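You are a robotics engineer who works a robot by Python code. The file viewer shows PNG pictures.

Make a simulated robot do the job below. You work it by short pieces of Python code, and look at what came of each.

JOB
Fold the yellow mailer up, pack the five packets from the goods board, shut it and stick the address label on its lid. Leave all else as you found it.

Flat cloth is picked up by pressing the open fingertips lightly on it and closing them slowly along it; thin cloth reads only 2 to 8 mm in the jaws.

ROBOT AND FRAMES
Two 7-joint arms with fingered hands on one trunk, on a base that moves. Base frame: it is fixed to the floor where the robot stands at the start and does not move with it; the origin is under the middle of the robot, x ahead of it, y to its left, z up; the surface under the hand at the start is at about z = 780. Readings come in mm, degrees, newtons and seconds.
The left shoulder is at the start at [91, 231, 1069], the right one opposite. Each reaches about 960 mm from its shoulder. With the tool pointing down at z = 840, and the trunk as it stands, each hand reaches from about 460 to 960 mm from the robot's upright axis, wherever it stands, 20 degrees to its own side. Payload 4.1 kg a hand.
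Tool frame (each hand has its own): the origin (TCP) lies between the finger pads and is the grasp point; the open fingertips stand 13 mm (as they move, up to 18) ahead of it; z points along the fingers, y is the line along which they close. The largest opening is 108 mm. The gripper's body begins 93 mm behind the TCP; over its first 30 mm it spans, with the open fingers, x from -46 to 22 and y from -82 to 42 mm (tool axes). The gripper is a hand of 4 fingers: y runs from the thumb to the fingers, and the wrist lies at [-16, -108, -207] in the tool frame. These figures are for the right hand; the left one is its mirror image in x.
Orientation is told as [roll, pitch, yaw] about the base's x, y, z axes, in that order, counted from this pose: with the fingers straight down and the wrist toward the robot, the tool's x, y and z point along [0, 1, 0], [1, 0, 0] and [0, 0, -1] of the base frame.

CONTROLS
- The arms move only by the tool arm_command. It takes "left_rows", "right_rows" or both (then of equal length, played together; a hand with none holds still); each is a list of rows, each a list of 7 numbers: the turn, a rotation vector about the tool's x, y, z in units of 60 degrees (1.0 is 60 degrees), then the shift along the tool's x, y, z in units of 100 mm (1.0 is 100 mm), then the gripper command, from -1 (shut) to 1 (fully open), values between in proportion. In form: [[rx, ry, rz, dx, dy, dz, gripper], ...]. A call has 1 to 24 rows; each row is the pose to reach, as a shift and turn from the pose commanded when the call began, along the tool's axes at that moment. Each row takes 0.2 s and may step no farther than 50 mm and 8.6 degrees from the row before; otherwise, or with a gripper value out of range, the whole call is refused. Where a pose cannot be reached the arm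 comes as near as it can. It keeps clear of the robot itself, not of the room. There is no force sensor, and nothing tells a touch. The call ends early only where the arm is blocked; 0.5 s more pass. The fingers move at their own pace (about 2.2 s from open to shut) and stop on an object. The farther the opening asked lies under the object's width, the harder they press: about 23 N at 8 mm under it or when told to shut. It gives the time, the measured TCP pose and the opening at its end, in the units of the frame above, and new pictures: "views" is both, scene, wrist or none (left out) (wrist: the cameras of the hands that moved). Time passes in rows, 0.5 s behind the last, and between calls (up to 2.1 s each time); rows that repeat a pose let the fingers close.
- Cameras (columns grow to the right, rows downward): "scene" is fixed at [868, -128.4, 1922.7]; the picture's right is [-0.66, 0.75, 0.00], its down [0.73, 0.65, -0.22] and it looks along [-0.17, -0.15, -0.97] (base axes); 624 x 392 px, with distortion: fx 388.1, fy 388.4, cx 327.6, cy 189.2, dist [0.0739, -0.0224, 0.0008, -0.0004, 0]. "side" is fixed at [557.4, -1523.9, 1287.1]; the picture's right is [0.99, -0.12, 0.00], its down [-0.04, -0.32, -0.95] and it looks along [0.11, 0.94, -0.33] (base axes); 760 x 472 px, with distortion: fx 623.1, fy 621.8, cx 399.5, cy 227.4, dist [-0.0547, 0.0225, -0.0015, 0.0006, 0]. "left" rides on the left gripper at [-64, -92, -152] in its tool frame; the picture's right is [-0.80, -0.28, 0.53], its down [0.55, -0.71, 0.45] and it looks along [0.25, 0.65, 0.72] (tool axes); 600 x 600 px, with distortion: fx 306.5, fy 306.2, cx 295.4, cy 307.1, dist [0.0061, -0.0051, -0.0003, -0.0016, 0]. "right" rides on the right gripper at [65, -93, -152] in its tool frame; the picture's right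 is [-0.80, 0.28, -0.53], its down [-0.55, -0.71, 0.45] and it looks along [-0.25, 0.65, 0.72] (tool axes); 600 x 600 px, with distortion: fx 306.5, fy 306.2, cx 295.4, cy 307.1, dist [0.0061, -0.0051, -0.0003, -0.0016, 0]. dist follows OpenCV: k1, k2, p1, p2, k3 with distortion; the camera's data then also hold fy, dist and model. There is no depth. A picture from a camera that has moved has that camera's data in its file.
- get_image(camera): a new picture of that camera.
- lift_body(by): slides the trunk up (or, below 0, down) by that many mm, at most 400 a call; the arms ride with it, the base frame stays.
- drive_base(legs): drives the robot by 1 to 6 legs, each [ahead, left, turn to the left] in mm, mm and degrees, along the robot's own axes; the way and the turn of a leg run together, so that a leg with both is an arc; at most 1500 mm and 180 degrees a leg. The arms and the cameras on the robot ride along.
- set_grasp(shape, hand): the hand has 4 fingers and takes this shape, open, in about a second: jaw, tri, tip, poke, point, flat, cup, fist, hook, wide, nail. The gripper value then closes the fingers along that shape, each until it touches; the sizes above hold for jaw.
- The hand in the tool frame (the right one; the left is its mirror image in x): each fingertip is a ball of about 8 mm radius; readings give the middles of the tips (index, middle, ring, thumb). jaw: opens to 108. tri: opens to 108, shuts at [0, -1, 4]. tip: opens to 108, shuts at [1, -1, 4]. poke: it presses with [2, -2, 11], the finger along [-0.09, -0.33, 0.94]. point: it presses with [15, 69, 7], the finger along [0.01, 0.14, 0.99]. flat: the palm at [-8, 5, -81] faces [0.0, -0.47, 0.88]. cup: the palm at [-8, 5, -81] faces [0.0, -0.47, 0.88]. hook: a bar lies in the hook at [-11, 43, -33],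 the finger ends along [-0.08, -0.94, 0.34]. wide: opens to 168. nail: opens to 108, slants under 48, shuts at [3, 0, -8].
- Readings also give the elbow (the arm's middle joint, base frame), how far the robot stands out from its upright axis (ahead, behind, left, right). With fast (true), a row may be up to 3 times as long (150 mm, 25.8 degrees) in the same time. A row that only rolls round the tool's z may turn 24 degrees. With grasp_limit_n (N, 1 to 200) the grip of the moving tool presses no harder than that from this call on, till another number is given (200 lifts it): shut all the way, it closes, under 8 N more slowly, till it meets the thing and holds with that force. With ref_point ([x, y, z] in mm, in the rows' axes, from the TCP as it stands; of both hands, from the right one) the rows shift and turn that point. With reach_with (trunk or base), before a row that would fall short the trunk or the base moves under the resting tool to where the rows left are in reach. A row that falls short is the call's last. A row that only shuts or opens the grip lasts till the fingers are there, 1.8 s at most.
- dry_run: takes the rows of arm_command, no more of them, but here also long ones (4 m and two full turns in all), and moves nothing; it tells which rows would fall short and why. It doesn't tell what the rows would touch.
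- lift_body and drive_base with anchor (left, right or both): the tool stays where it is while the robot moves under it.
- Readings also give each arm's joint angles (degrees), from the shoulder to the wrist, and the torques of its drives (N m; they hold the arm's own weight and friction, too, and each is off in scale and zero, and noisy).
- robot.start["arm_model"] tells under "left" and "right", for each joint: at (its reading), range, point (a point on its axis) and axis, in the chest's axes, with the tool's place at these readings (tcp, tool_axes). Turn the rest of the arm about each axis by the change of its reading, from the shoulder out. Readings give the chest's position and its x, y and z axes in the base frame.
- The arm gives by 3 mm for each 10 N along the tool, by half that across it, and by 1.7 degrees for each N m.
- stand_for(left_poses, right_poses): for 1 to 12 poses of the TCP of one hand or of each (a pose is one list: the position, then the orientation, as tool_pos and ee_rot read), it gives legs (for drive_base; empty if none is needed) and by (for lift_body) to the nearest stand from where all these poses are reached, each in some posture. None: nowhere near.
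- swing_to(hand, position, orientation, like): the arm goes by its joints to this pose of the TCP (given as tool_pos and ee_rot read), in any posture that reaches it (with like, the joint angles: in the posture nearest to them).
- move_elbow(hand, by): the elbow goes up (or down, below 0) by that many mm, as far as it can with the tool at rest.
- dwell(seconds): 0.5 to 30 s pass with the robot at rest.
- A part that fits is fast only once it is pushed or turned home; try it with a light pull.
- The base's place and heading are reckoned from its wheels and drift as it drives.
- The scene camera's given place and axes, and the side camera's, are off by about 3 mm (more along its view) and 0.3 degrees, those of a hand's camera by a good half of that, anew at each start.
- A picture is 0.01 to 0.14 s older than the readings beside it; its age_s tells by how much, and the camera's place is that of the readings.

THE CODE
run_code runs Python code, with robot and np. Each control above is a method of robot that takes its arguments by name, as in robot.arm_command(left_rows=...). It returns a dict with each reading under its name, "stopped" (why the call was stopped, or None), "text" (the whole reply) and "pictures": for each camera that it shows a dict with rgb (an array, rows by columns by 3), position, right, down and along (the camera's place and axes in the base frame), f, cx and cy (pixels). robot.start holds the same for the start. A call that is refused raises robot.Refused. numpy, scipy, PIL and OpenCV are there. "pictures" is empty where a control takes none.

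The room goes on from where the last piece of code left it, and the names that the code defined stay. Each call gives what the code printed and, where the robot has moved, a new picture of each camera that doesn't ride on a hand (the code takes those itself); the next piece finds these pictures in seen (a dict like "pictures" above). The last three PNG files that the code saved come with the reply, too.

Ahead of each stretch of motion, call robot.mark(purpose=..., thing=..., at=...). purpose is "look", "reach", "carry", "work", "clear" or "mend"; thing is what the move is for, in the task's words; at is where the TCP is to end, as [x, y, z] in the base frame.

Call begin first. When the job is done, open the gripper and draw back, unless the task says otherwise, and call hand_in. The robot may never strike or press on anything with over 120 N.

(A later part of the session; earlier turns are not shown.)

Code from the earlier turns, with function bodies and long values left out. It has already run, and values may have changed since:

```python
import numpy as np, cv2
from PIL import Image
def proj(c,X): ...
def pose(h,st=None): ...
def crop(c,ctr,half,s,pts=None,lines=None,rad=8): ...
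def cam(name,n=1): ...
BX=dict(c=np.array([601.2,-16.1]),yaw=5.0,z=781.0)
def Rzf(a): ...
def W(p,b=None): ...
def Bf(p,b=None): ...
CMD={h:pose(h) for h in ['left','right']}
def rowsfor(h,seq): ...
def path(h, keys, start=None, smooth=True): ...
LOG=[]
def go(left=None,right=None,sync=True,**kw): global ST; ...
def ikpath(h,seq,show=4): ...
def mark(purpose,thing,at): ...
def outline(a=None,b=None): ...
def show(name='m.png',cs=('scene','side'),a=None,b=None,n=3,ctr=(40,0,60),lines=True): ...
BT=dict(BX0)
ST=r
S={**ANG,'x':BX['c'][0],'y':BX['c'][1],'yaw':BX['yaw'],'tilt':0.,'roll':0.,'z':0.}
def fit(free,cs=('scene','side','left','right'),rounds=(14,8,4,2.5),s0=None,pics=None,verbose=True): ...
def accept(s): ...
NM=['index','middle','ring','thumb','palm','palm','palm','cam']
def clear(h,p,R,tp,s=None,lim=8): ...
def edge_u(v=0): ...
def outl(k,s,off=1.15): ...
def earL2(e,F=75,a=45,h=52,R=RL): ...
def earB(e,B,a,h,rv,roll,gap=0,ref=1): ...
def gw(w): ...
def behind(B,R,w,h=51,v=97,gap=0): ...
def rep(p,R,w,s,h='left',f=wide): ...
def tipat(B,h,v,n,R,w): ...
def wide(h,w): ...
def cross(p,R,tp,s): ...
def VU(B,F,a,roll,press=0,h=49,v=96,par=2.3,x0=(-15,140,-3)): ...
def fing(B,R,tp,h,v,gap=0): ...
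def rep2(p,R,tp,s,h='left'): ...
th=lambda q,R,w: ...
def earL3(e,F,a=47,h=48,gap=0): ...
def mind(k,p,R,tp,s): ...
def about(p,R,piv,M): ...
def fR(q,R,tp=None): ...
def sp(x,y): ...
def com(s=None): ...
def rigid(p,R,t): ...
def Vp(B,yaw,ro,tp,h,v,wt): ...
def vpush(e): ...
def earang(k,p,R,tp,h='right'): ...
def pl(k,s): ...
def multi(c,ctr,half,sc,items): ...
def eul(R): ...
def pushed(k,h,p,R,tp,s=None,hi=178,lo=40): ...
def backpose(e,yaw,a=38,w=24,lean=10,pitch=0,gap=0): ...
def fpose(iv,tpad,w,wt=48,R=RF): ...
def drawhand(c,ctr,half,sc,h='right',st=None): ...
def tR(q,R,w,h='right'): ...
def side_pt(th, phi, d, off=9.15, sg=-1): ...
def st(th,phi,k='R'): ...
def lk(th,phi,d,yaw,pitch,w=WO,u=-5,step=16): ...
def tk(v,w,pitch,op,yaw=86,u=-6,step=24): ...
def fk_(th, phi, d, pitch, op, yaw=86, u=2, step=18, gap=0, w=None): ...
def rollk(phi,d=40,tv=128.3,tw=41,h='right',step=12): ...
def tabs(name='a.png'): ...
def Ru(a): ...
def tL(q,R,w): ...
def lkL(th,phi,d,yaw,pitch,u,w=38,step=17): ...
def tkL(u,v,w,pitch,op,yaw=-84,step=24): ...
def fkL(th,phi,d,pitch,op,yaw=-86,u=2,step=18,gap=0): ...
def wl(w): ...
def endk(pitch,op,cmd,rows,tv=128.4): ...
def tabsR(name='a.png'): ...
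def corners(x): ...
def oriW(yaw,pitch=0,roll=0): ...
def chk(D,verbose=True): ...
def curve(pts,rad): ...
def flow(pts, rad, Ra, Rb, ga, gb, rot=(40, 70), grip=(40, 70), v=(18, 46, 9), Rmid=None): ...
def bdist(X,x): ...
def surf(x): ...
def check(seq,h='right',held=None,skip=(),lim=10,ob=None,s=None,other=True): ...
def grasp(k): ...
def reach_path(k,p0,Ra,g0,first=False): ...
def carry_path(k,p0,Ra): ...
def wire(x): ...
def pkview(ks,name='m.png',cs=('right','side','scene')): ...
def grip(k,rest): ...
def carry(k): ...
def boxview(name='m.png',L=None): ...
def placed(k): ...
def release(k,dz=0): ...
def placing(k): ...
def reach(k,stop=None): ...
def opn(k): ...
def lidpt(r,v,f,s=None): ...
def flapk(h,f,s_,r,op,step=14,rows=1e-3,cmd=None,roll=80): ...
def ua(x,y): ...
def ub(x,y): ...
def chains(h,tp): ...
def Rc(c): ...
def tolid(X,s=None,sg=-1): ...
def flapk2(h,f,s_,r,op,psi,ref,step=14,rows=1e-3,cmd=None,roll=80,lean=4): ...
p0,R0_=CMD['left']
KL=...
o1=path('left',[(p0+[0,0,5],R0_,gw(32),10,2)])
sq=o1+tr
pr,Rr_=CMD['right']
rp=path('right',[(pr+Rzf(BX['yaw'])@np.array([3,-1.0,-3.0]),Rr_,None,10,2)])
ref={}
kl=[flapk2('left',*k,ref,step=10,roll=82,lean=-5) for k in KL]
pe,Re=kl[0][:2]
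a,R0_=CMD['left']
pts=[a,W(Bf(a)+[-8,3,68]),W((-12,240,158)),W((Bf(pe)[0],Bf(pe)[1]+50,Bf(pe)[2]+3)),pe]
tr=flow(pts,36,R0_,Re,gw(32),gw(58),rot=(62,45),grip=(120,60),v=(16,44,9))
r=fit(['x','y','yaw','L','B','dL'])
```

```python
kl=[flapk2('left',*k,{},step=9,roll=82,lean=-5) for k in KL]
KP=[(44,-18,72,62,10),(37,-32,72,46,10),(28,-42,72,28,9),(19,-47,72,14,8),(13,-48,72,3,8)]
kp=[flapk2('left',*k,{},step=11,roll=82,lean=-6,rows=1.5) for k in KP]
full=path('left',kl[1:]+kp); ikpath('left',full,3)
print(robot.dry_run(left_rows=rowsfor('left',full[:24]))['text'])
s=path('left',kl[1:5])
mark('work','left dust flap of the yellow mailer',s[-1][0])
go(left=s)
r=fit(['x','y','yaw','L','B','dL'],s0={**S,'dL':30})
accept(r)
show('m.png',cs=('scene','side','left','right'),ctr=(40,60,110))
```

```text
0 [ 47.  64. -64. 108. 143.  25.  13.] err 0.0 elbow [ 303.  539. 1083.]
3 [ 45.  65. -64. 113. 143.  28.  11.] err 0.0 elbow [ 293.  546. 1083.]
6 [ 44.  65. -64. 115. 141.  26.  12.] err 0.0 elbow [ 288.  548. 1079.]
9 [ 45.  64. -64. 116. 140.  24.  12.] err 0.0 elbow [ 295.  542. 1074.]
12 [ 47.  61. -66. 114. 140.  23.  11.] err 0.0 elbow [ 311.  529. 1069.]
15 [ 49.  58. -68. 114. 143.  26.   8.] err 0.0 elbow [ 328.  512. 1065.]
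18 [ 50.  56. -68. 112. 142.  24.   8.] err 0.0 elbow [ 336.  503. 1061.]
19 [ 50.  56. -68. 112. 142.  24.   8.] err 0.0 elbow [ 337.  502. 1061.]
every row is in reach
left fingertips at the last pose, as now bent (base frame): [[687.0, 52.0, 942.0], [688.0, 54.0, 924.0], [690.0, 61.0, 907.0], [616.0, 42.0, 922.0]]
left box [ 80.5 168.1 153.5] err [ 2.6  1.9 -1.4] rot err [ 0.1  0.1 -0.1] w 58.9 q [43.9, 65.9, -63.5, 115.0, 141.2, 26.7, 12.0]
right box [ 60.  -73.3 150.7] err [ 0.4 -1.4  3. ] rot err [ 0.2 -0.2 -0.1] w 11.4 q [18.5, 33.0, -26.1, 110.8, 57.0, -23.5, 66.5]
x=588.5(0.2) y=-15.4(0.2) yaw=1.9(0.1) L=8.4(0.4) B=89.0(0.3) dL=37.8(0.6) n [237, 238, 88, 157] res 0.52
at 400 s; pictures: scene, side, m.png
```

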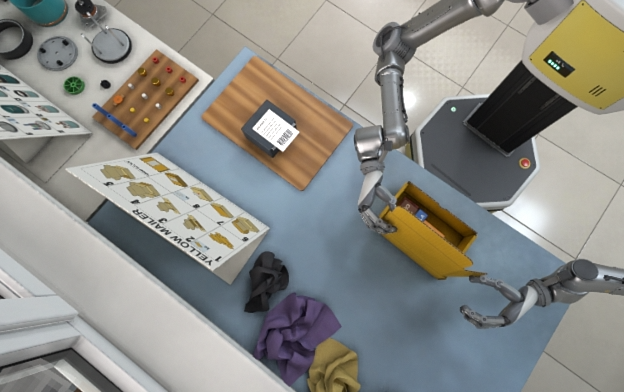

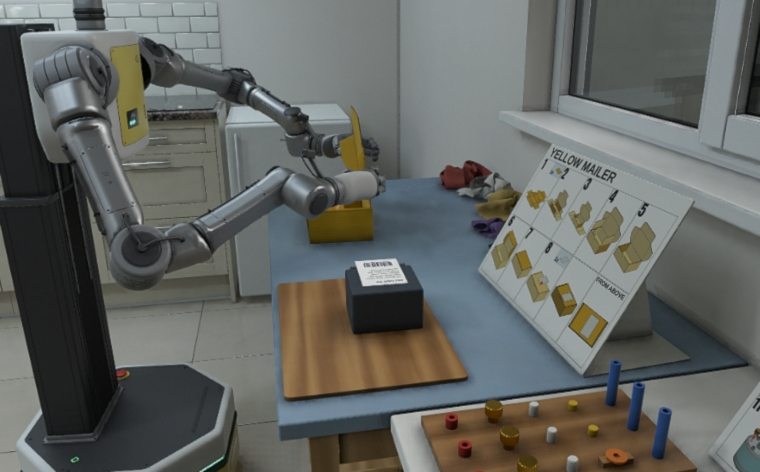

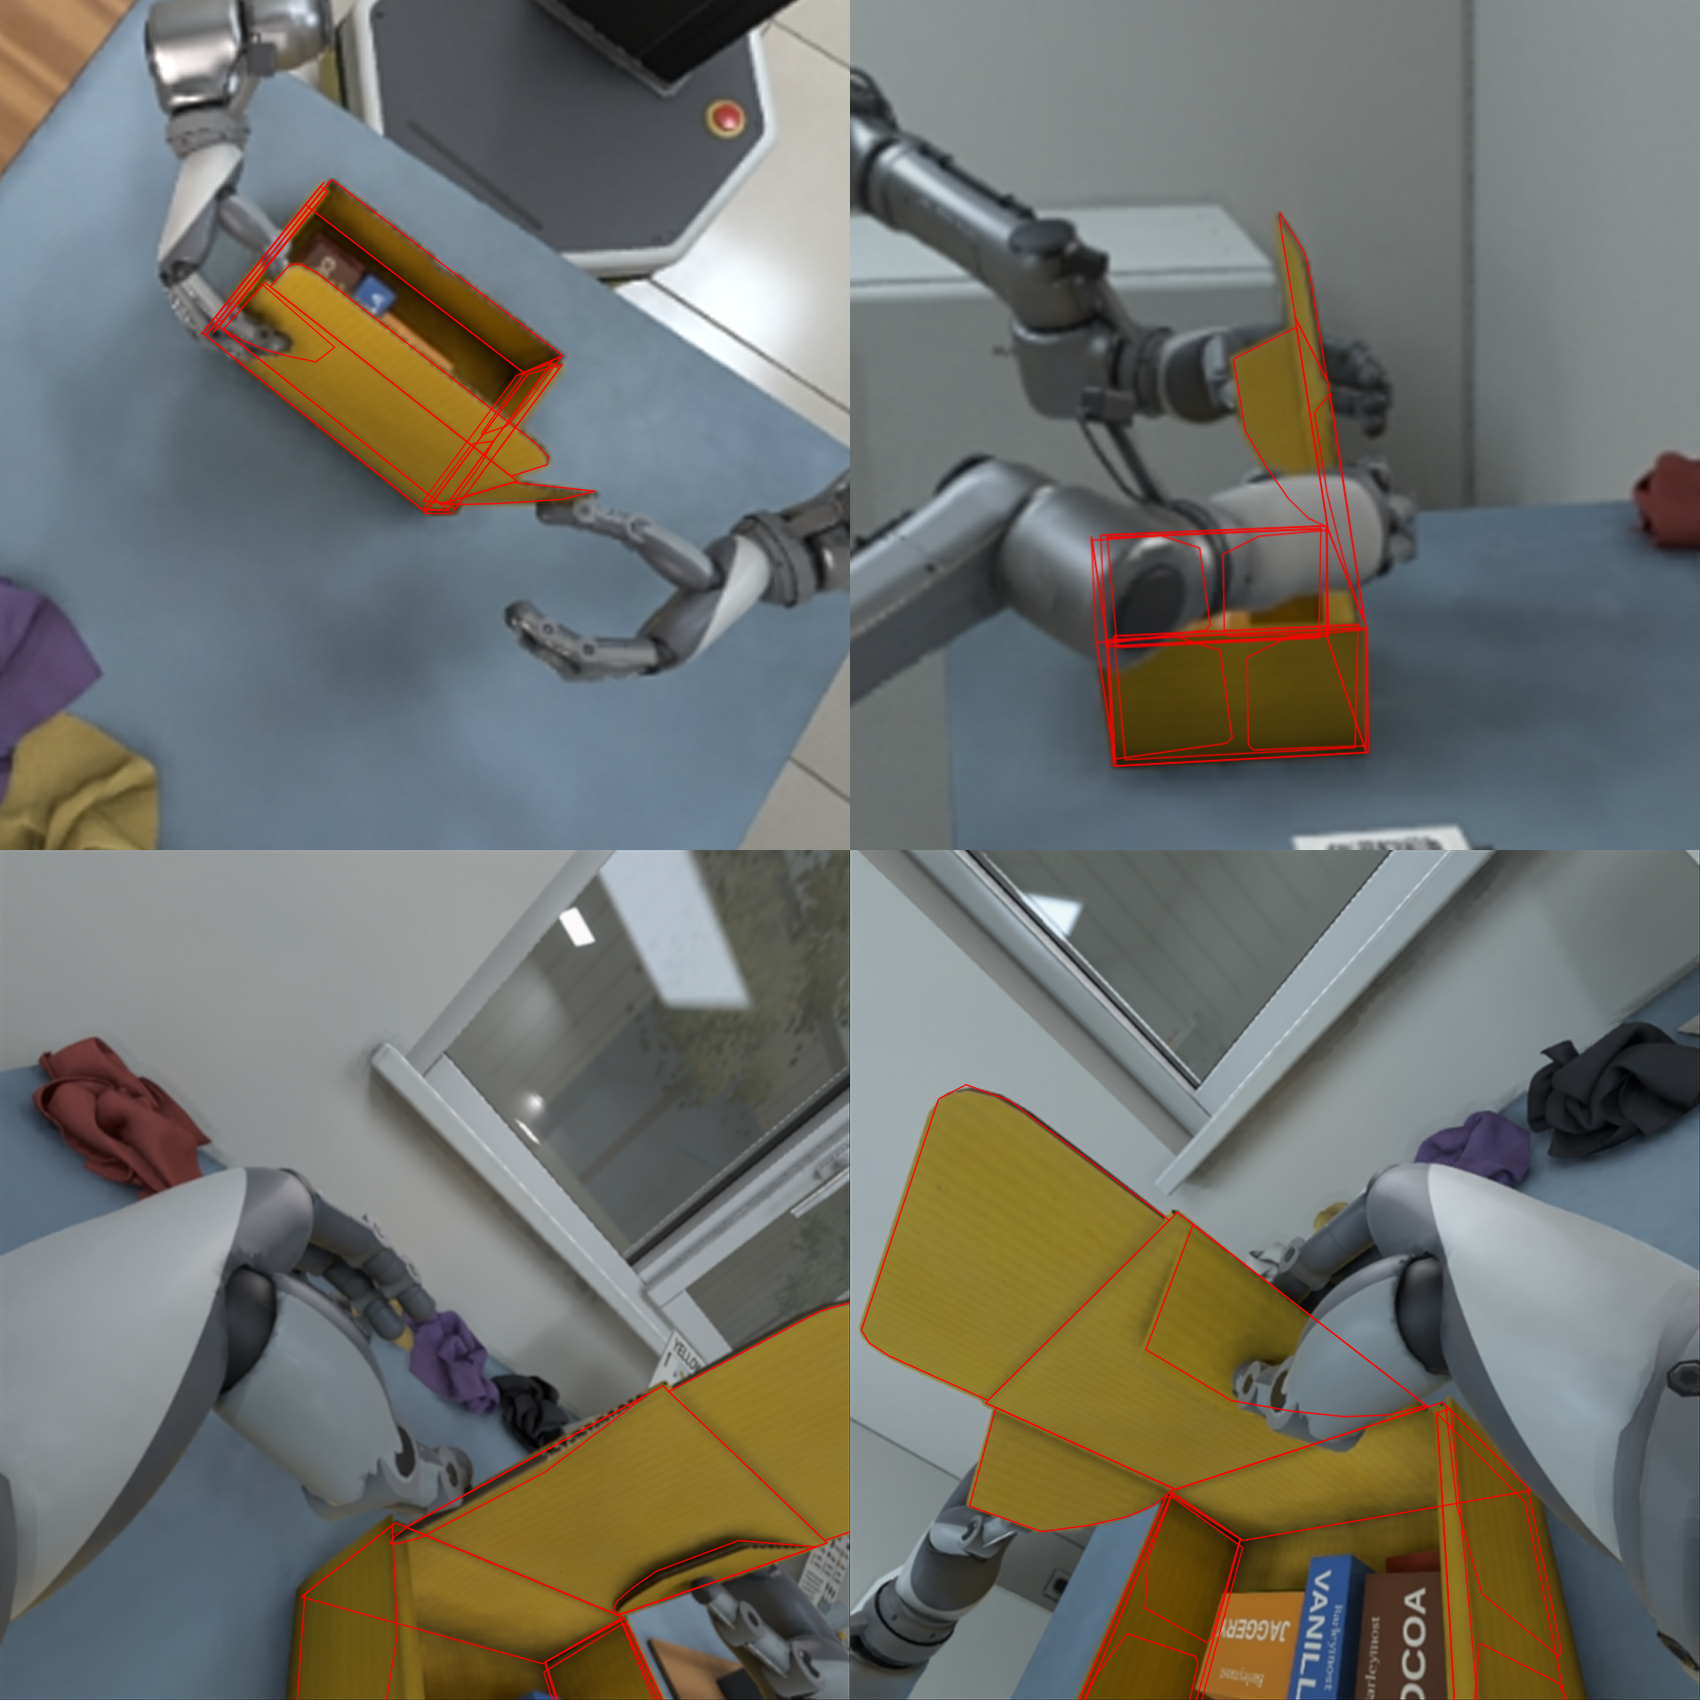

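```python
kl=[flapk2('left',*k,{},step=12,roll=82,lean=-5) for k in KL]
KP=[(44,-18,72,62,10),(37,-32,72,46,10),(28,-42,72,28,9),(20,-47,72,14,8),(15.5,-48,72,3,8)]
kp=[flapk2('left',*k,{},step=11,roll=82,lean=le,rows=1.5) for k,le in zip(KP,(-5,-6,-7,-8,-8))]
for k,kk in zip(KP,kp):
    t=wl(k[3]); print(k[:5],[tolid(kk[1]@x+kk[0],None,1).round(0).tolist() for x in t[:3]])
s=path('left',kl[5:]+kp); s.append((s[-1][0],s[-1][1],-1.0)); print(len(s))
mark('work','left dust flap of the yellow mailer',s[-1][0])
go(left=s,grasp_limit_n=16)
print(np.round(ST['left_fingertips'],1))
r=fit(['x','y','yaw','L','B'],s0={**S,'dL':175})
accept(r)
show('m.png',cs=('scene','side','left','right'),ctr=(40,30,110))
```

```text
(44, -18, 72, 62, 10) [[-33.0, -8.0, 81.0], [-33.0, -5.0, 62.0], [-30.0, 1.0, 45.0]]
(37, -32, 72, 46, 10) [[-24.0, -25.0, 82.0], [-23.0, -22.0, 63.0], [-21.0, -15.0, 45.0]]
(28, -42, 72, 28, 9) [[-15.0, -38.0, 82.0], [-14.0, -35.0, 63.0], [-13.0, -29.0, 45.0]]
(20, -47, 72, 14, 8) [[-10.0, -45.0, 81.0], [-10.0, -42.0, 62.0], [-9.0, -36.0, 45.0]]
(15.5, -48, 72, 3, 8) [[-4.0, -48.0, 80.0], [-4.0, -45.0, 61.0], [-3.0, -38.0, 44.0]]
14
left box [ 62.3  63.9 148. ] err [ 1.9  0.5 -1.6] rot err [ 0.1  0.1 -0.1] w 0.0 q [48.5, 56.2, -67.2, 112.8, 139.0, 24.4, 8.1]
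right box [ 58.8 -71.4 150.4] err [-0.8  0.6  2.7] rot err [ 0.1 -0.2  0.5] w 11.4 q [18.7, 33.3, -26.5, 110.9, 57.5, -23.5, 66.3]
[[-9.5  5.1  3. ]
 [10.6  3.4  3.1]
 [27.4  3.7  1.4]
 [-1.7 -2.8  1.7]]
x=561.9(0.2) y=-37.0(0.2) yaw=18.8(0.1) L=5.1(0.5) B=87.3(0.4) n [203, 235, 105, 94] res 0.53
at 404 s; pictures: scene, side, m.png
```

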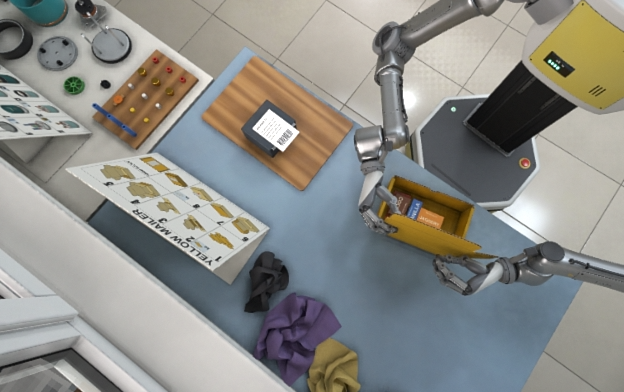

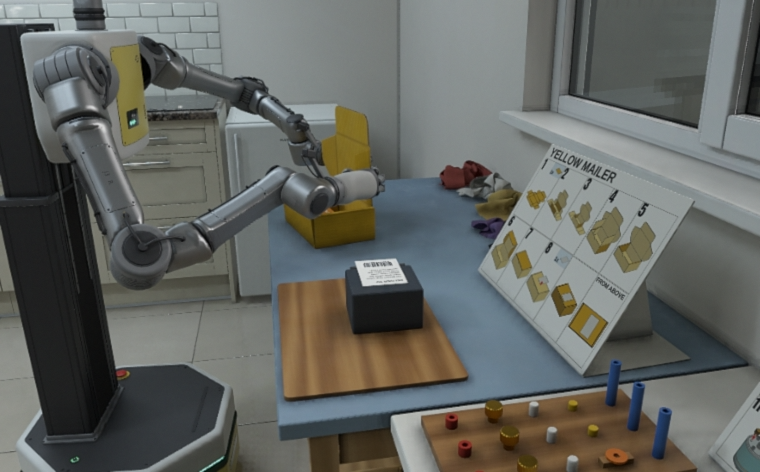

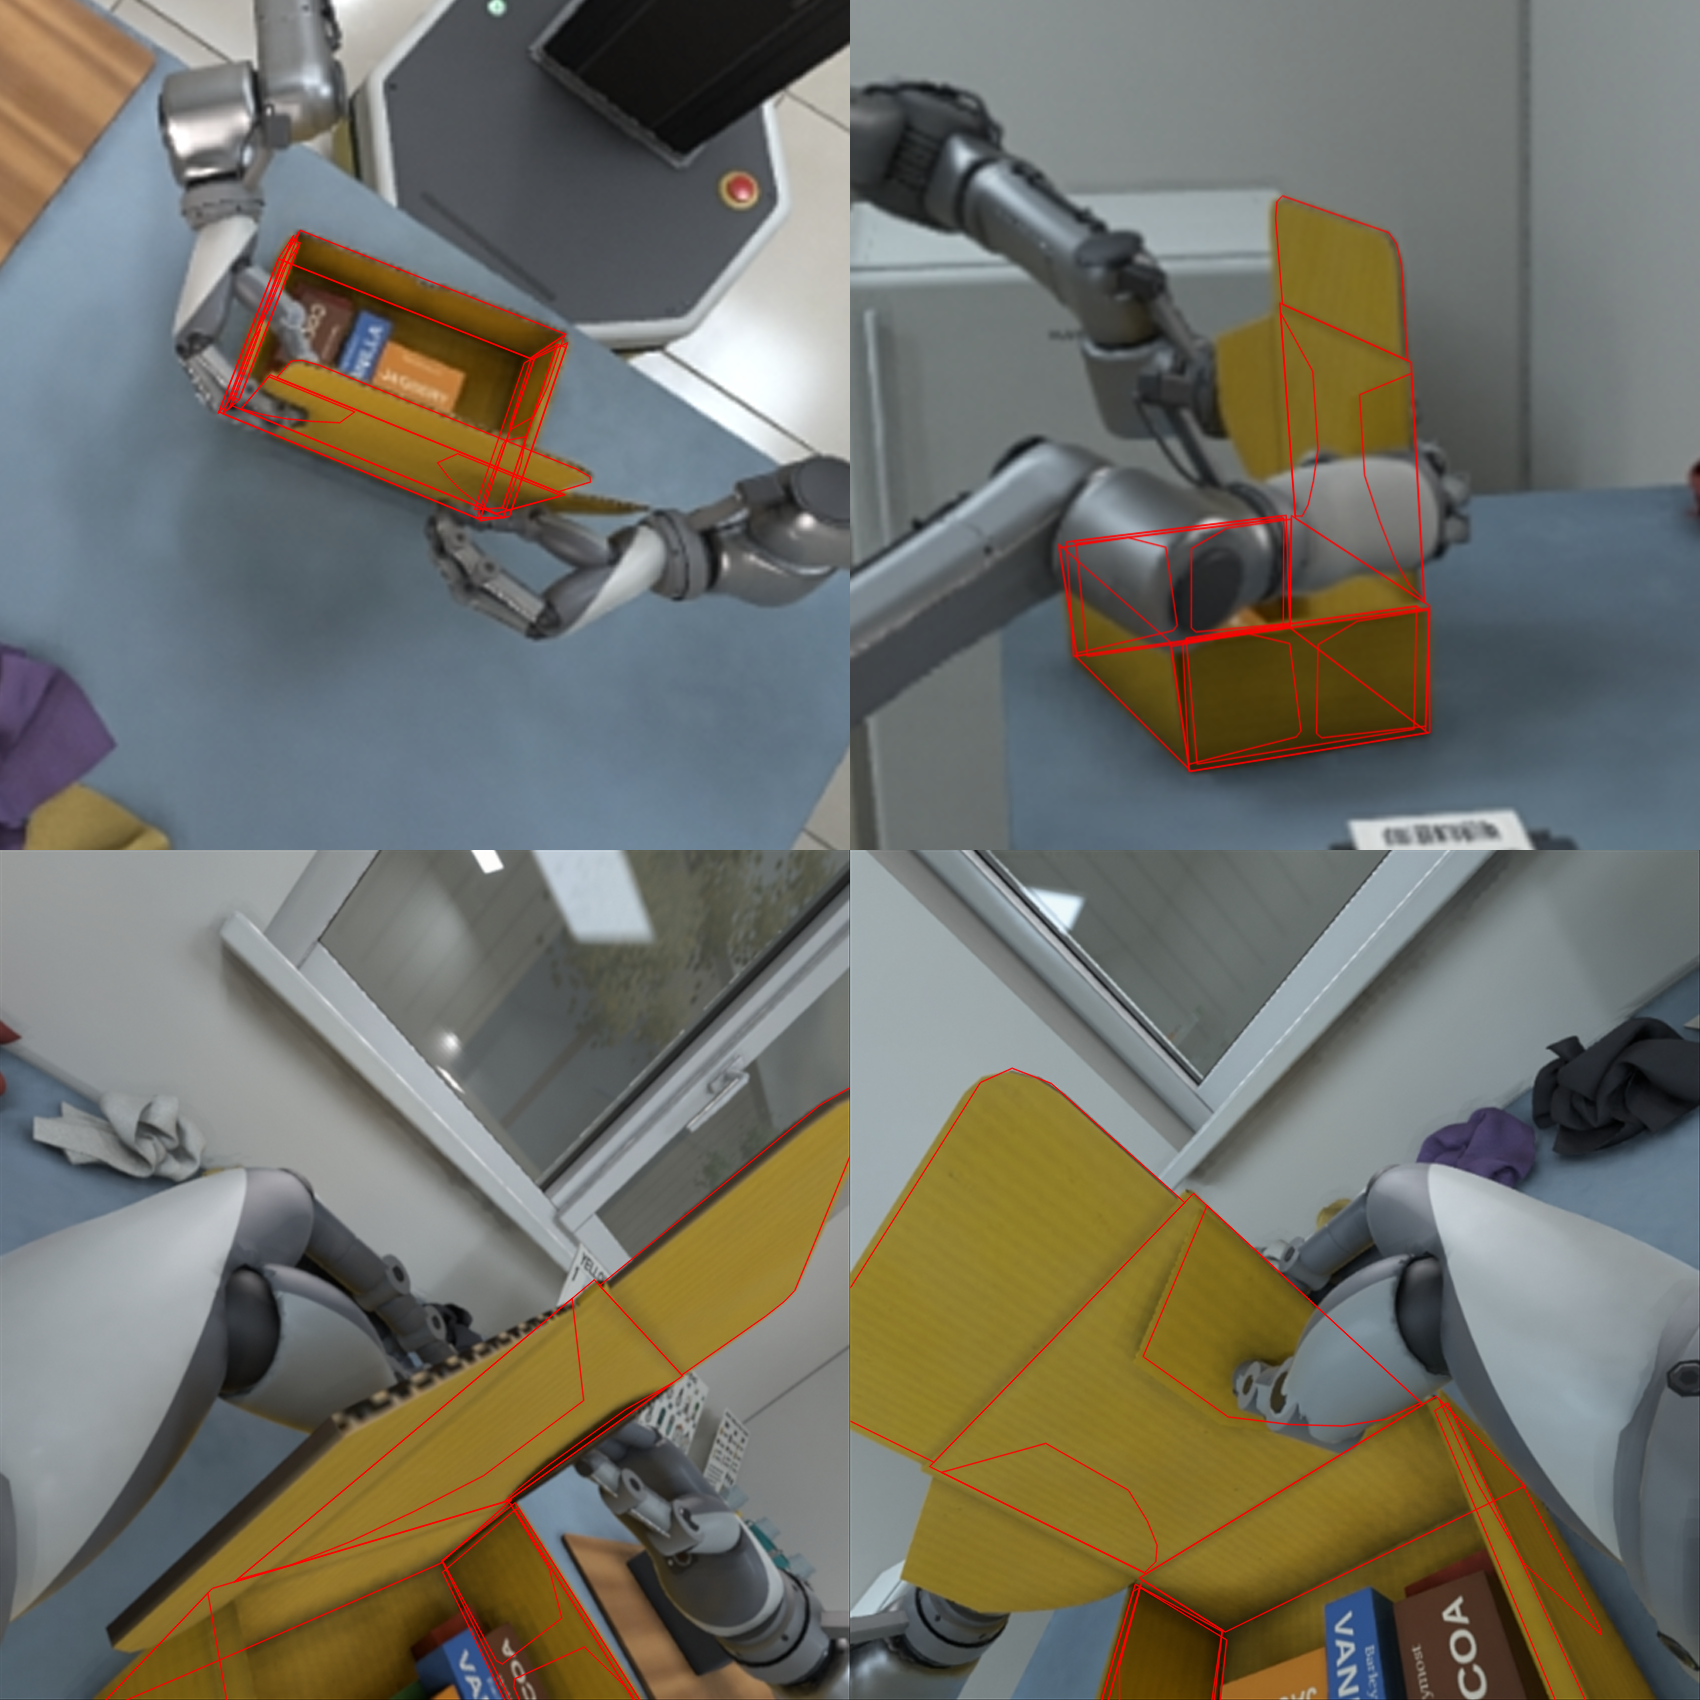

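```python
r=fit(['x','y','yaw','L','B','dL','dR','F'],s0={**S,'dL':18})
accept(r)
for h in ('left','right'):
    p,R=pose(h); tp=np.array(ST[h+'_fingertips']); sg=1 if h=='left' else -1
    print(h,tp.round(1).tolist(),clear(h,p,R,tp,lim=14))
    for nm,(c,rr) in list(zip(NM,chains(h,tp)))[:5]:
        print(' ',nm,[tolid(R@np.array(x)+p,None,sg).round(0).tolist() for x in c],rr)
print('corners in table frame',Bf(W(np.array([[-74,118,0],[-74,-118,0]],float)),BT).round(0))
for h in ('left','right'): print(h,[ (round(L_['time'],1) if 'time' in L_ else None, np.round(L_[h+'_tool_pos'],1).tolist()) for L_ in LOG[-3:]] if h+'_tool_pos' in ST else list(ST))
c=cam('scene',6)
im=crop(c,proj(c,lidpt(72,-90,0)),(40,40),12,None,None)[0]
im2=crop(c,proj(c,lidpt(72,130,0)),(60,60),8,None,outline())[0]
Image.fromarray(np.hstack([im,im2])).save('m2.png')
show('m.png',cs=('left','right'),ctr=(40,30,110))
```

```text
x=561.9(0.2) y=-38.0(0.2) yaw=19.5(0.1) L=2.6(0.5) B=89.1(0.3) dL=15.7(0.6) dR=181.6(9.4) F=85.4(0.3) n [216, 268, 100, 125] res 0.56
left [[-9.5, 5.1, 3.0], [10.6, 3.4, 3.1], [27.4, 3.7, 1.4], [-1.7, -2.8, 1.7]] ['L:thumb1.2 -4', 'dL:thumb1.0 -5']
  index [[-77.0, 23.0, 94.0], [-78.0, -28.0, 87.0], [-59.0, -50.0, 81.0], [-42.0, -58.0, 77.0]] [10, 10.5, 9, 8]
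  middle [[-80.0, 26.0, 72.0], [-80.0, -25.0, 66.0], [-61.0, -47.0, 61.0], [-42.0, -55.0, 57.0]] [10, 10.5, 9, 8]
  ring [[-83.0, 28.0, 52.0], [-82.0, -22.0, 47.0], [-63.0, -44.0, 43.0], [-45.0, -51.0, 41.0]] [10, 10.5, 9, 8]
  thumb [[-25.0, 45.0, 82.0], [-6.0, 8.0, 75.0], [-21.0, -31.0, 71.0], [-35.0, -54.0, 69.0]] [15, 12, 9, 8]
  palm [[-70.0, 33.0, 94.0], [-34.0, 54.0, 92.0], [7.0, 84.0, 90.0]] [12, 15, 18]
right [[9.1, 11.8, 4.5], [-8.3, 13.1, 4.1], [-27.0, 16.8, -0.1], [0.9, -6.8, 0.9]] ['L:index3.0 -2', 'dR:index3.0 -3']
  index [[16.0, 52.0, 97.0], [-17.0, 12.0, 89.0], [-16.0, -17.0, 83.0], [-7.0, -34.0, 80.0]] [10, 10.5, 9, 8]
  middle [[16.0, 55.0, 75.0], [-16.0, 15.0, 68.0], [-16.0, -13.0, 65.0], [-7.0, -30.0, 63.0]] [10, 10.5, 9, 8]
  ring [[17.0, 58.0, 54.0], [-15.0, 21.0, 49.0], [-16.0, -5.0, 46.0], [-8.0, -22.0, 45.0]] [10, 10.5, 9, 8]
  thumb [[71.0, 39.0, 90.0], [68.0, -3.0, 82.0], [36.0, -26.0, 76.0], [12.0, -37.0, 72.0]] [15, 12, 9, 8]
  palm [[26.0, 56.0, 98.0], [69.0, 52.0, 99.0], [119.0, 54.0, 101.0]] [12, 15, 18]
corners in table frame [[-142.   77.    0.]
 [ -83. -151.    0.]]
left [(398.2, [712.3, 169.4, 942.1]), (400.1, [664.0, 155.0, 934.5]), (404.4, [648.7, 50.5, 929.0])]
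right [(398.2, [651.0, -86.9, 931.6]), (400.1, [650.9, -86.9, 931.7]), (404.4, [649.6, -84.9, 931.4])]
at 404 s; pictures: m2.png, m.png
```

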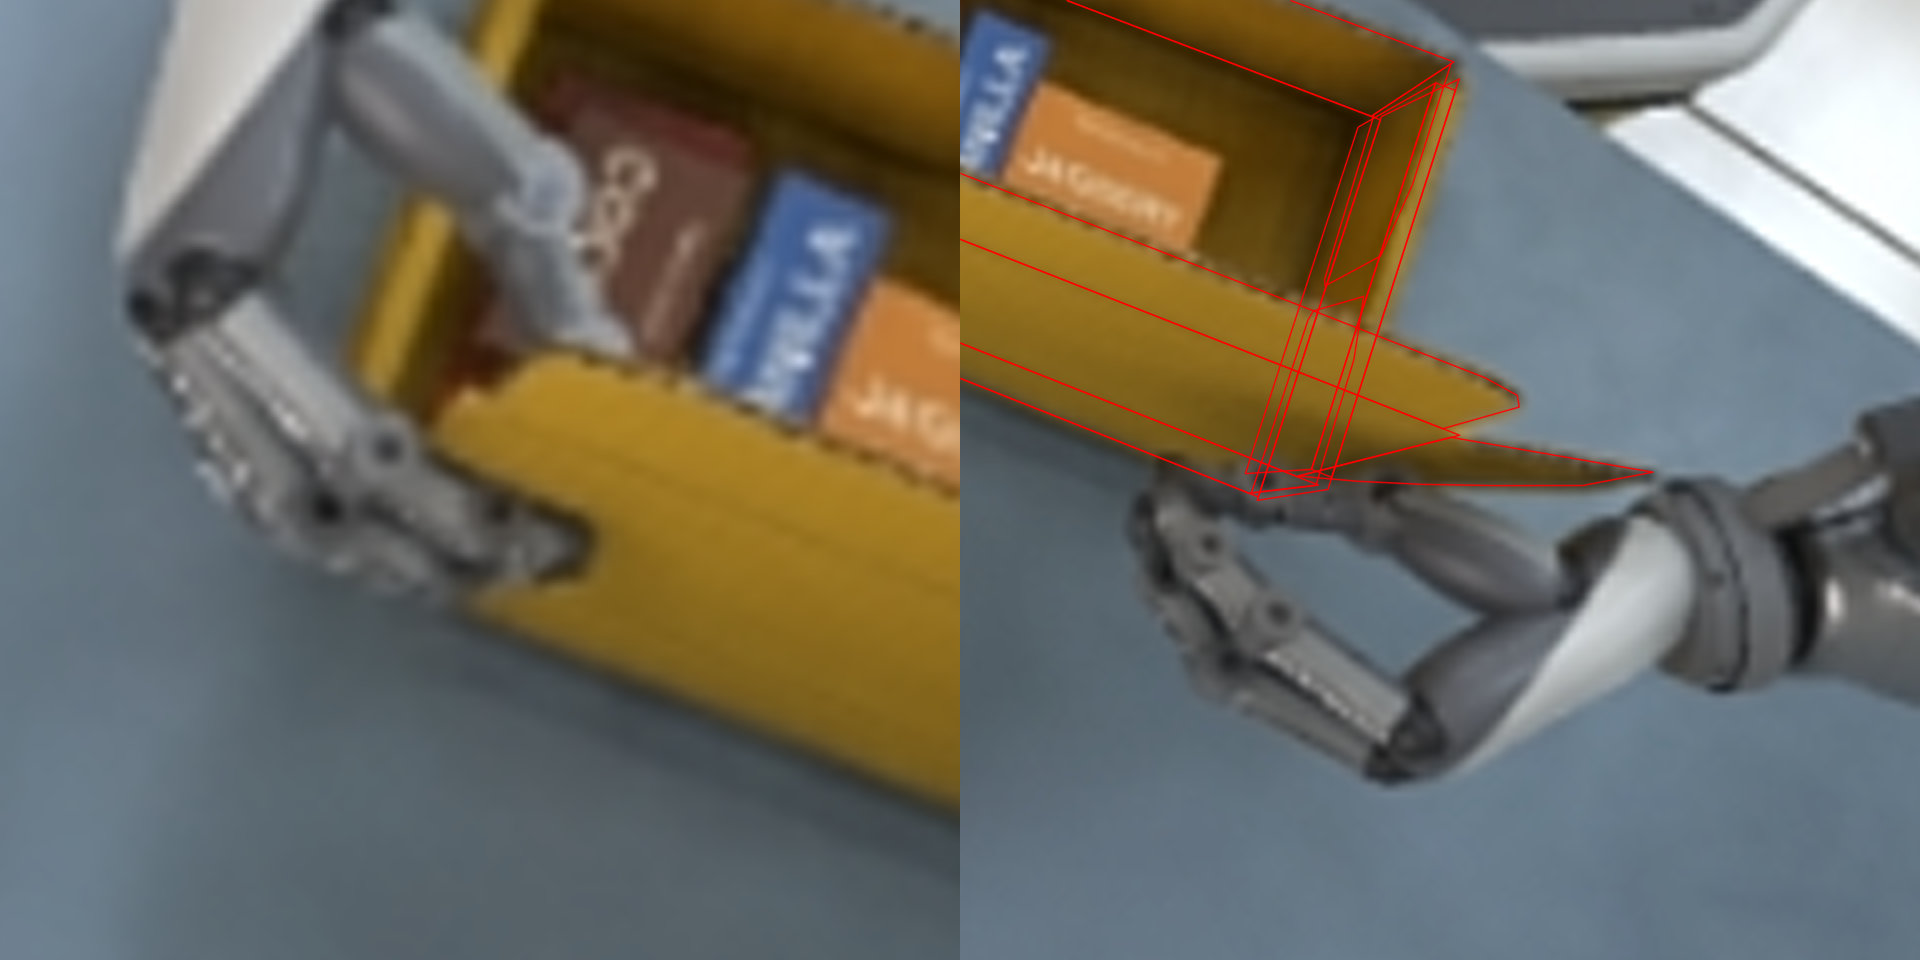

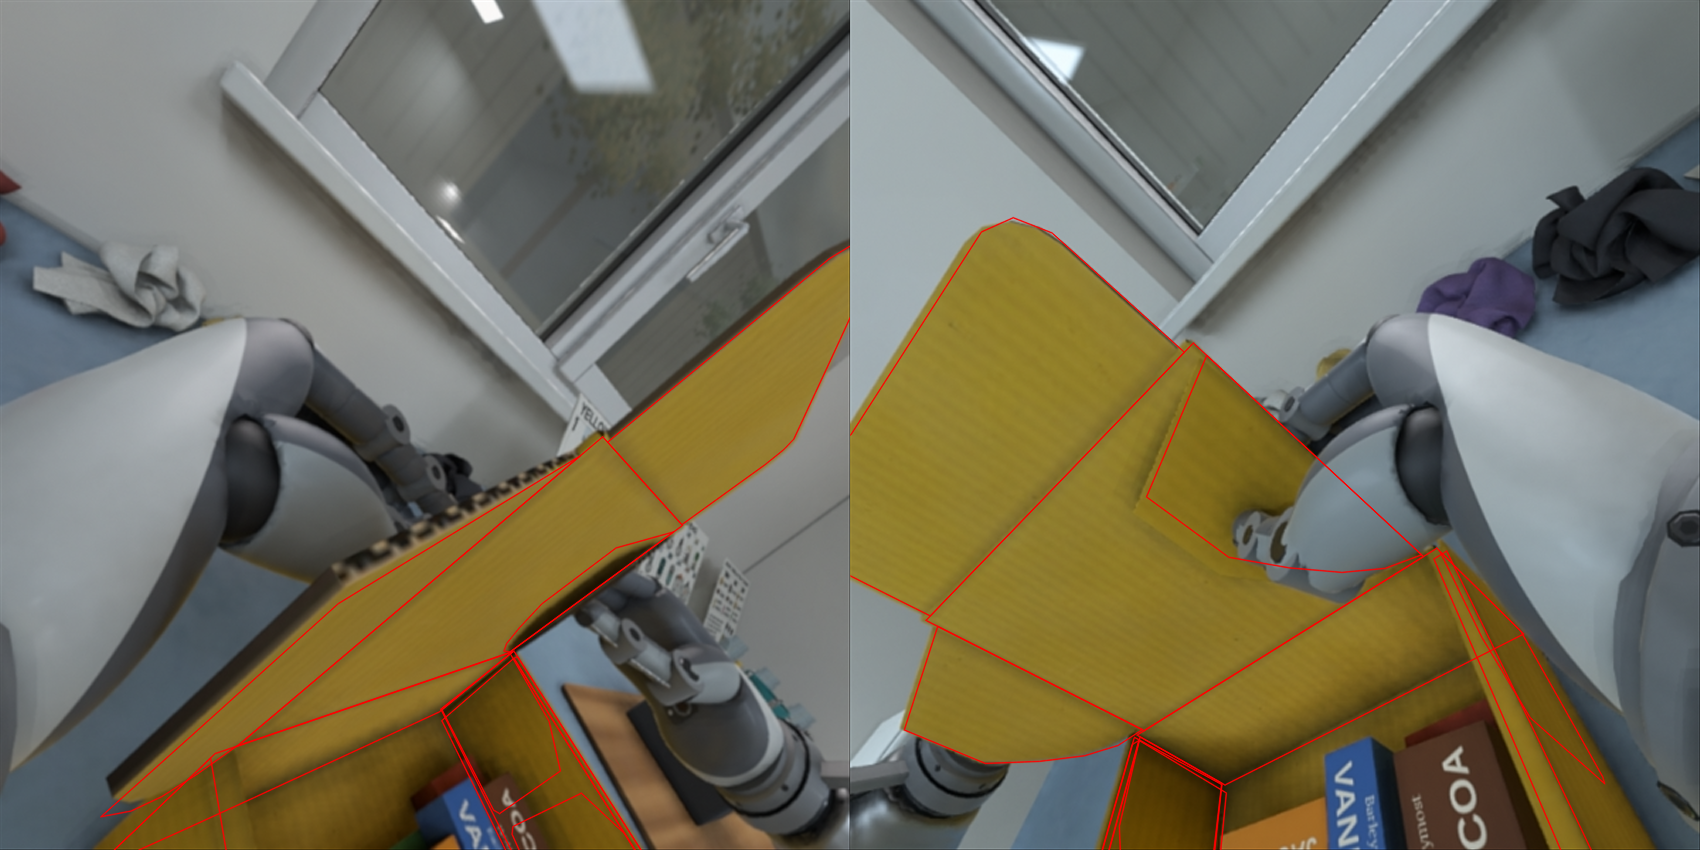

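```python
S['dR']=176
pr,Rr_=CMD['right']; pm,Rm=pose('right'); piv=Rm@np.array(ST['right_fingertips'])[3]+pm
def turnS(da):
    c=piv[:2]+Rzf(da)[:2,:2]@(np.array([S['x'],S['y']])-piv[:2]); return dict(x=c[0],y=c[1],yaw=S['yaw']+da)
kr=[(piv+Rzf(-a)@(pr-piv),Rzf(-a)@Rr_,None,10,r_) for a,r_ in ((6,3),(18,5))]
sr=path('right',kr); ikpath('right',sr,3)
sav=dict(S); accept({**S,**turnS(-10)})
KL=[(-16,61,72,58,27),(6,57,72,58,27),(18,53,72,58,27),(30,46,72,58,26),(40,37,72,60,23),(47,23,72,64,19),(50,3,72,68,14)]
kl=[flapk2('left',*k,{},step=10,roll=82,lean=-3) for k in KL]
for k,kk in zip(KL,kl): print(k,pushed('dL','left',kk[0],kk[1],wl(k[3]),hi=170,lo=-20))
Snew=dict(S); accept(sav)
p0,R0_=CMD['left']; pe,Re=kl[0][:2]
mid=p0+Rzf(BX['yaw'])@np.array([38,35,2.])
sl_=flow([p0,mid,pe],20,R0_,Re,-1,gw(58),rot=(15,0),grip=(25,0),v=(12,24,9)); print(len(sl_),len(sr))
for i,k in enumerate(sl_):
    fr=(i+1)/len(sl_); da=-max(0,np.interp(fr,[0,3/8,1],[0,6,18])-8)
    print(i,Bf(k[0]).round(0),round(da),clear('left',k[0],k[1],wl((k[2]+1)*84),turnS(da),lim=14))
ikpath('left',sl_+path('left',kl[1:],start=sl_[-1]),3)
```

```text
0 [ 17.  30. -25. 111.  52. -25.  68.] err 0.0 elbow [ 208. -413.  864.]
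3 [ 13.  22. -20. 113.  39. -30.  73.] err 0.0 elbow [ 185. -365.  833.]
6 [ 10.  13. -17. 115.  26. -34.  75.] err 0.0 elbow [ 163. -310.  811.]
7 [  9.  10. -16. 115.  22. -35.  76.] err 0.0 elbow [ 157. -292.  806.]
(-16, 61, 72, 58, 27) (4, 'thumb2.0', [230.0, 183.0, -5.0])
(6, 57, 72, 58, 27) (22, 'thumb2.2', [229.0, 178.0, -7.0])
(18, 53, 72, 58, 27) (32, 'thumb2.2', [229.0, 179.0, -7.0])
(30, 46, 72, 58, 26) (43, 'thumb2.3', [228.0, 175.0, -8.0])
(40, 37, 72, 60, 23) (56, 'thumb3.0', [224.0, 161.0, -7.0])
(47, 23, 72, 64, 19) (73, 'thumb3.0', [224.0, 159.0, -7.0])
(50, 3, 72, 68, 14) (97, 'thumb3.0', [224.0, 156.0, -8.0])
7 8
0 [121.  65. 150.] 0 ['L:thumb1.3 6', 'dL:thumb1.0 4']
1 [137.  81. 151.] 0 []
2 [149. 100. 152.] 0 []
3 [154. 122. 154.] -2 []
4 [159. 144. 155.] -5 []
5 [162. 161. 156.] -7 []
6 [164. 172. 157.] -10 ['dL:thumb1.8 11']
0 [ 48.  57. -66. 112. 138.  23.   9.] err 0.0 elbow [ 328.  509. 1055.]
3 [ 47.  62. -67. 116. 148.  38.   5.] err 0.0 elbow [ 310.  531. 1074.]
6 [ 47.  66. -68. 122. 153.  50.   5.] err 0.0 elbow [ 294.  548. 1089.]
9 [ 46.  66. -70. 126. 152.  55.   4.] err 0.0 elbow [ 291.  550. 1089.]
12 [ 46.  66. -71. 129. 152.  55.   3.] err 0.0 elbow [ 291.  548. 1086.]
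15 [ 48.  65. -71. 127. 150.  49.   4.] err 0.0 elbow [ 300.  543. 1087.]
17 [ 49.  64. -72. 125. 150.  44.   5.] err 0.0 elbow [ 309.  537. 1087.]
at 404 s; pictures: none, as the robot has not moved
```

```python
mark('mend','left dust flap of the yellow mailer',sl_[-1][0])
go(left=sl_,right=sr,grasp_limit_n=30)
r=fit(['x','y','yaw','L','B','dL'],s0=Snew)
accept(r)
h='right'; p,R=pose(h); tp=np.array(ST[h+'_fingertips']); print(tp.round(1).tolist())
for nm,(c,rr) in list(zip(NM,chains(h,tp)))[:4]: print(' ',nm,[tolid(R@np.array(x)+p,None,-1).round(0).tolist() for x in c],rr)
show('m.png',cs=('scene','side','left','right'),ctr=(40,30,110))
```

```text
left box [168.5 171.6 158.4] err [ 4.1 -0.2  1.3] rot err [-0.2 -0.1 -0.2] w 58.9 q [45.1, 66.0, -65.4, 121.6, 153.7, 49.0, 3.5]
right box [ 65.4 -75.1 149.2] err [-0.4  1.   1.5] rot err [ 0.1 -0.3  0.8] w 11.8 q [9.3, 11.4, -17.2, 115.5, 21.6, -34.0, 77.7]
x=579.2(0.2) y=-16.3(0.1) yaw=2.2(0.1) L=4.6(0.5) B=88.2(0.4) dL=28.0(0.6) n [235, 269, 35, 126] res 0.54
[[9.4, 10.3, 4.7], [-8.3, 13.1, 4.1], [-26.9, 16.4, 0.5], [2.6, -7.2, -0.2]]
  index [[16.0, 51.0, 96.0], [-16.0, 11.0, 87.0], [-15.0, -18.0, 82.0], [-6.0, -35.0, 79.0]] [10, 10.5, 9, 8]
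  middle [[17.0, 55.0, 74.0], [-16.0, 15.0, 67.0], [-15.0, -13.0, 63.0], [-7.0, -31.0, 62.0]] [10, 10.5, 9, 8]
  ring [[18.0, 58.0, 53.0], [-14.0, 21.0, 47.0], [-15.0, -6.0, 45.0], [-7.0, -23.0, 44.0]] [10, 10.5, 9, 8]
  thumb [[72.0, 38.0, 90.0], [69.0, -3.0, 83.0], [37.0, -26.0, 77.0], [13.0, -37.0, 73.0]] [15, 12, 9, 8]
at 407 s; pictures: scene, side, m.png
```

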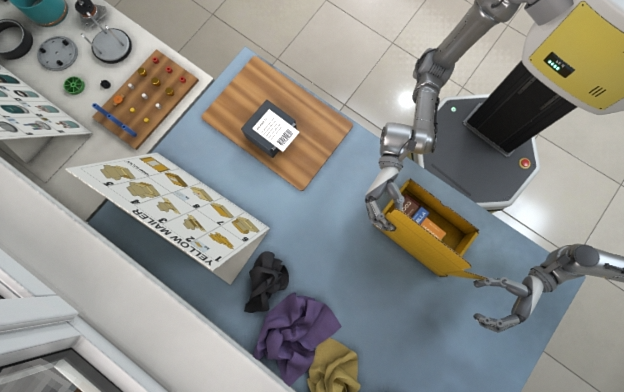

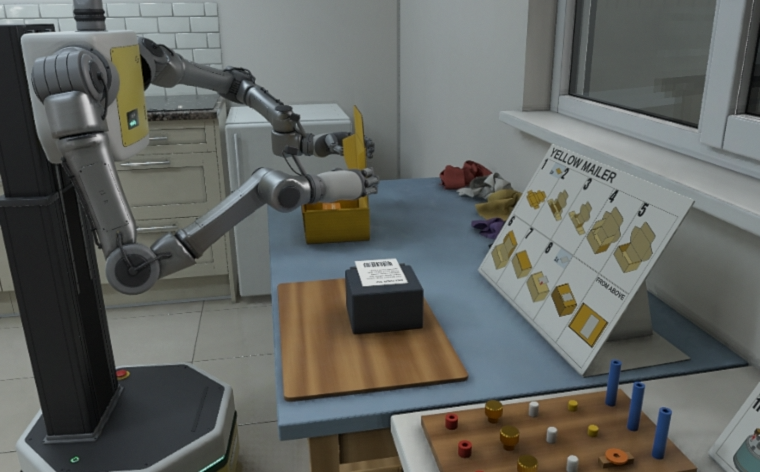

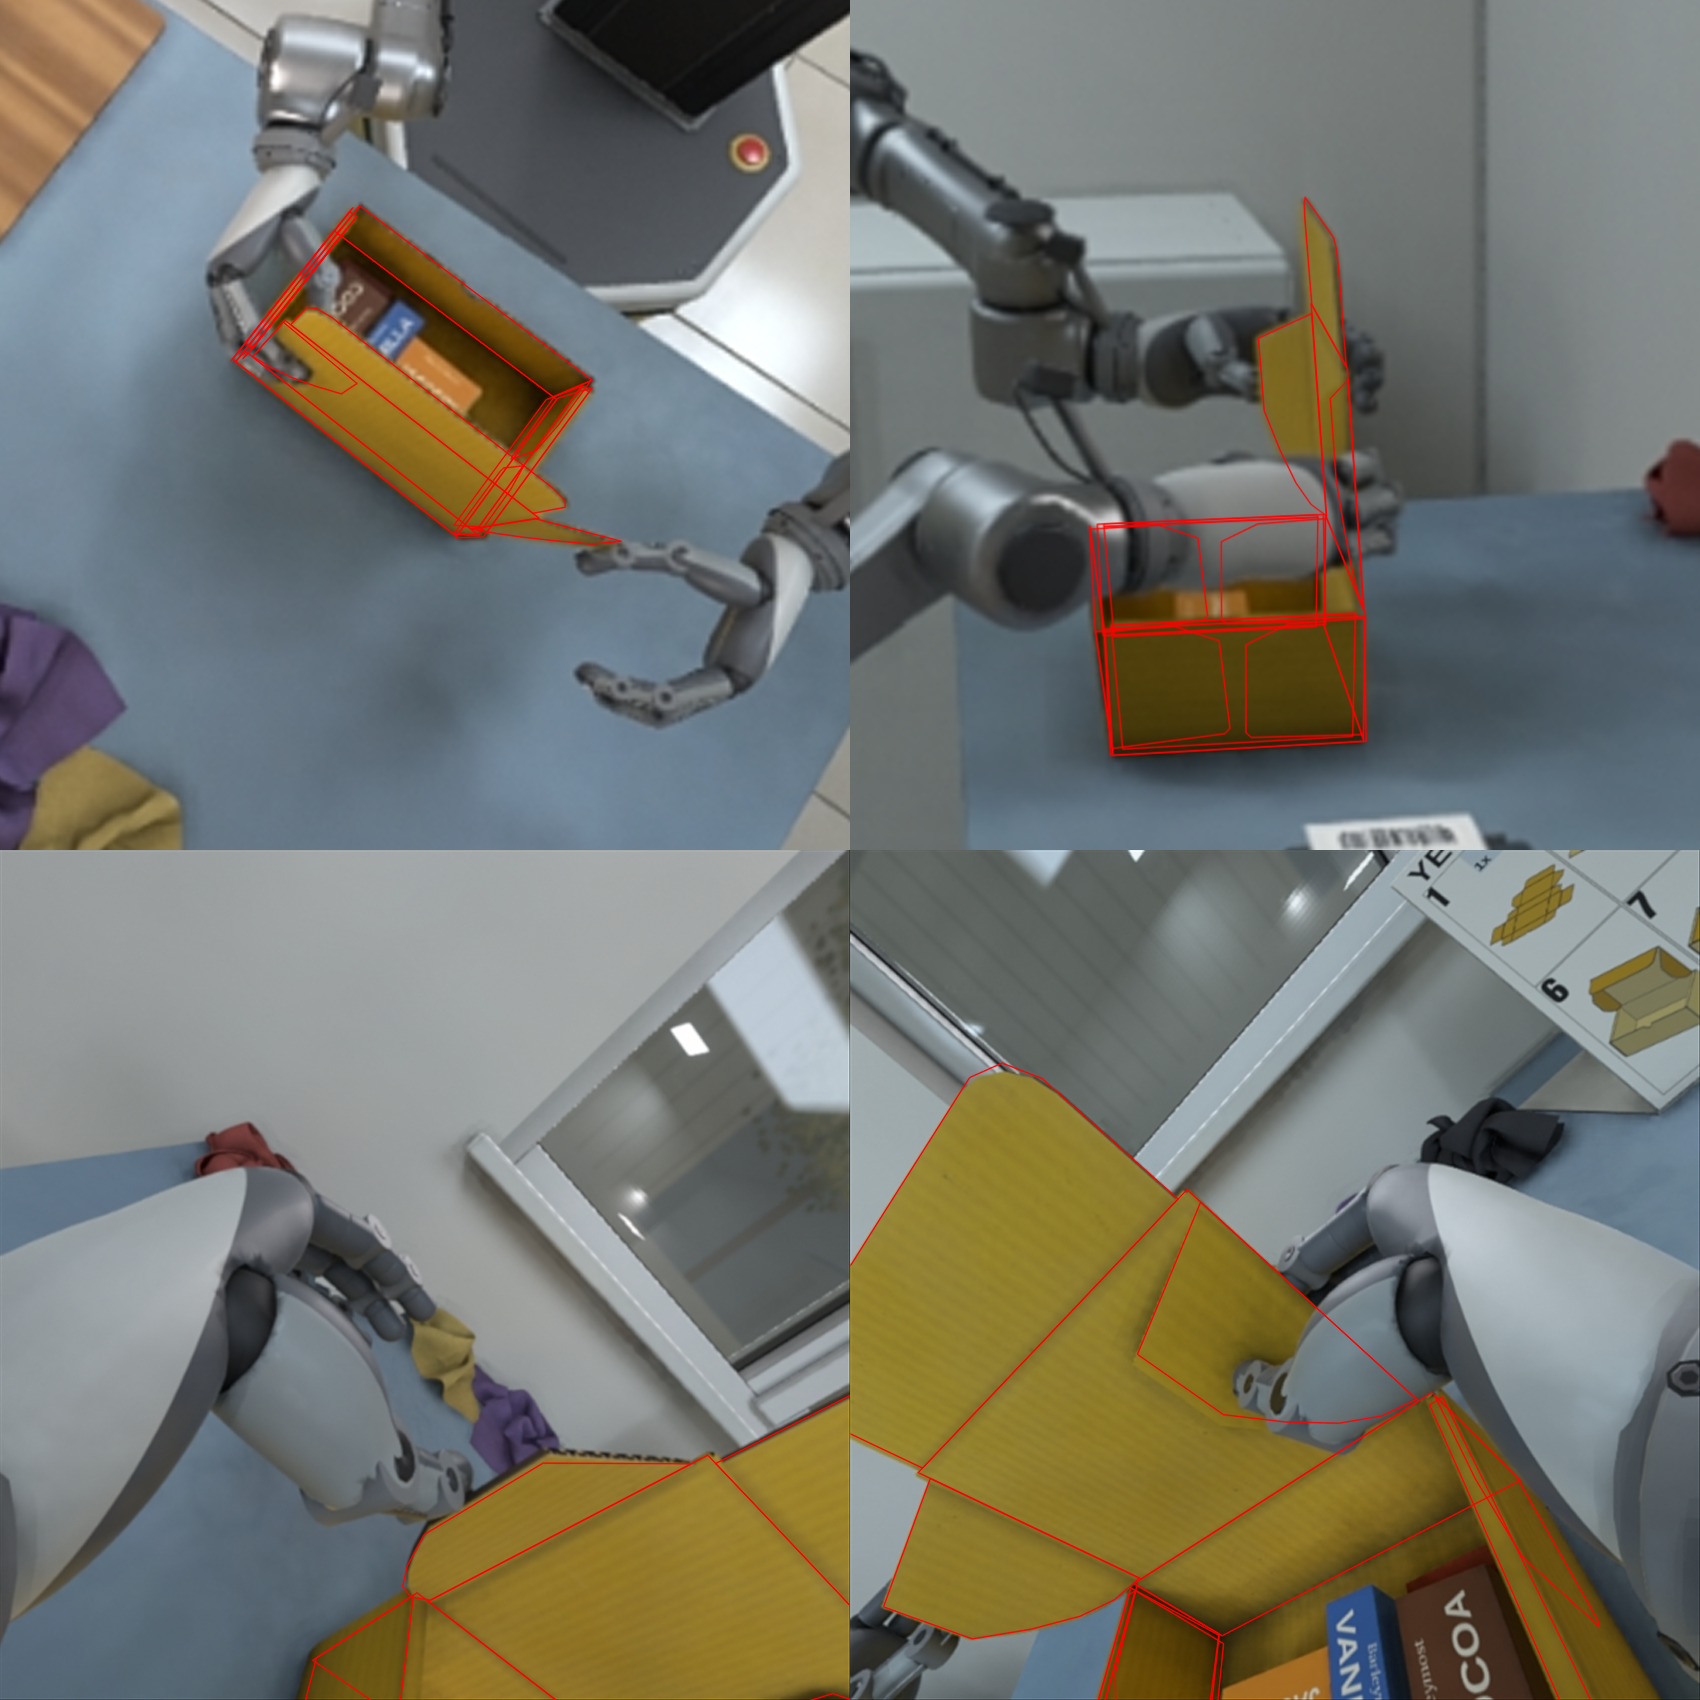

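```python
p,R=pose('left'); print('tip',tolid(R@np.array(ST['left_fingertips'])[3]+p,None,1).round(1))
KL=[(23,52,72,58,33),(33,45,72,58,31),(42,35,72,60,28),(48,22,72,64,23),(51,3,72,68,17)]
kl=[flapk2('left',*k,{},step=9,roll=82,lean=-3) for k in KL]
for k,kk in zip(KL,kl): print(k,pushed('dL','left',kk[0],kk[1],wl(k[3]),hi=170,lo=-20))
s=path('left',kl[:4])
pr,Rr_=CMD['right']
mark('work','left dust flap of the yellow mailer',s[-1][0])
go(left=s,right=[(pr+[0,0,-1.5],Rr_,-1.0)],sync=False)
r=fit(['x','y','yaw','L','B','dL'],s0={**S,'dL':70})
accept(r)
show('m.png',cs=('scene','side','left','right'),ctr=(40,30,110))
```

```text
tip [12.  63.  73.3]
(23, 52, 72, 58, 33) (37, 'thumb2.2', [229.0, 180.0, -7.0])
(33, 45, 72, 58, 31) (47, 'thumb2.3', [228.0, 176.0, -9.0])
(42, 35, 72, 60, 28) (59, 'thumb3.0', [224.0, 161.0, -7.0])
(48, 22, 72, 64, 23) (75, 'thumb3.0', [224.0, 159.0, -8.0])
(51, 3, 72, 68, 17) (96, 'thumb3.0', [224.0, 157.0, -7.0])
left box [ 62.8 145.4 153.5] err [ 1.9 -0.5 -1.3] rot err [-0.3 -0.1 -0.2] w 65.5 q [46.1, 65.0, -67.8, 122.4, 149.4, 40.5, 5.6]
right box [ 66.1 -73.3 151. ] err [-1.3  0.8  4.8] rot err [ 0.2 -0.4  0.8] w 11.6 q [9.4, 13.0, -18.7, 115.1, 20.0, -32.4, 80.4]
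x=579.4(0.2) y=-16.5(0.1) yaw=1.9(0.1) L=4.7(0.4) B=88.6(0.2) dL=78.8(1.2) n [258, 262, 121, 115] res 0.53
at 409 s; pictures: scene, side, m.png
```

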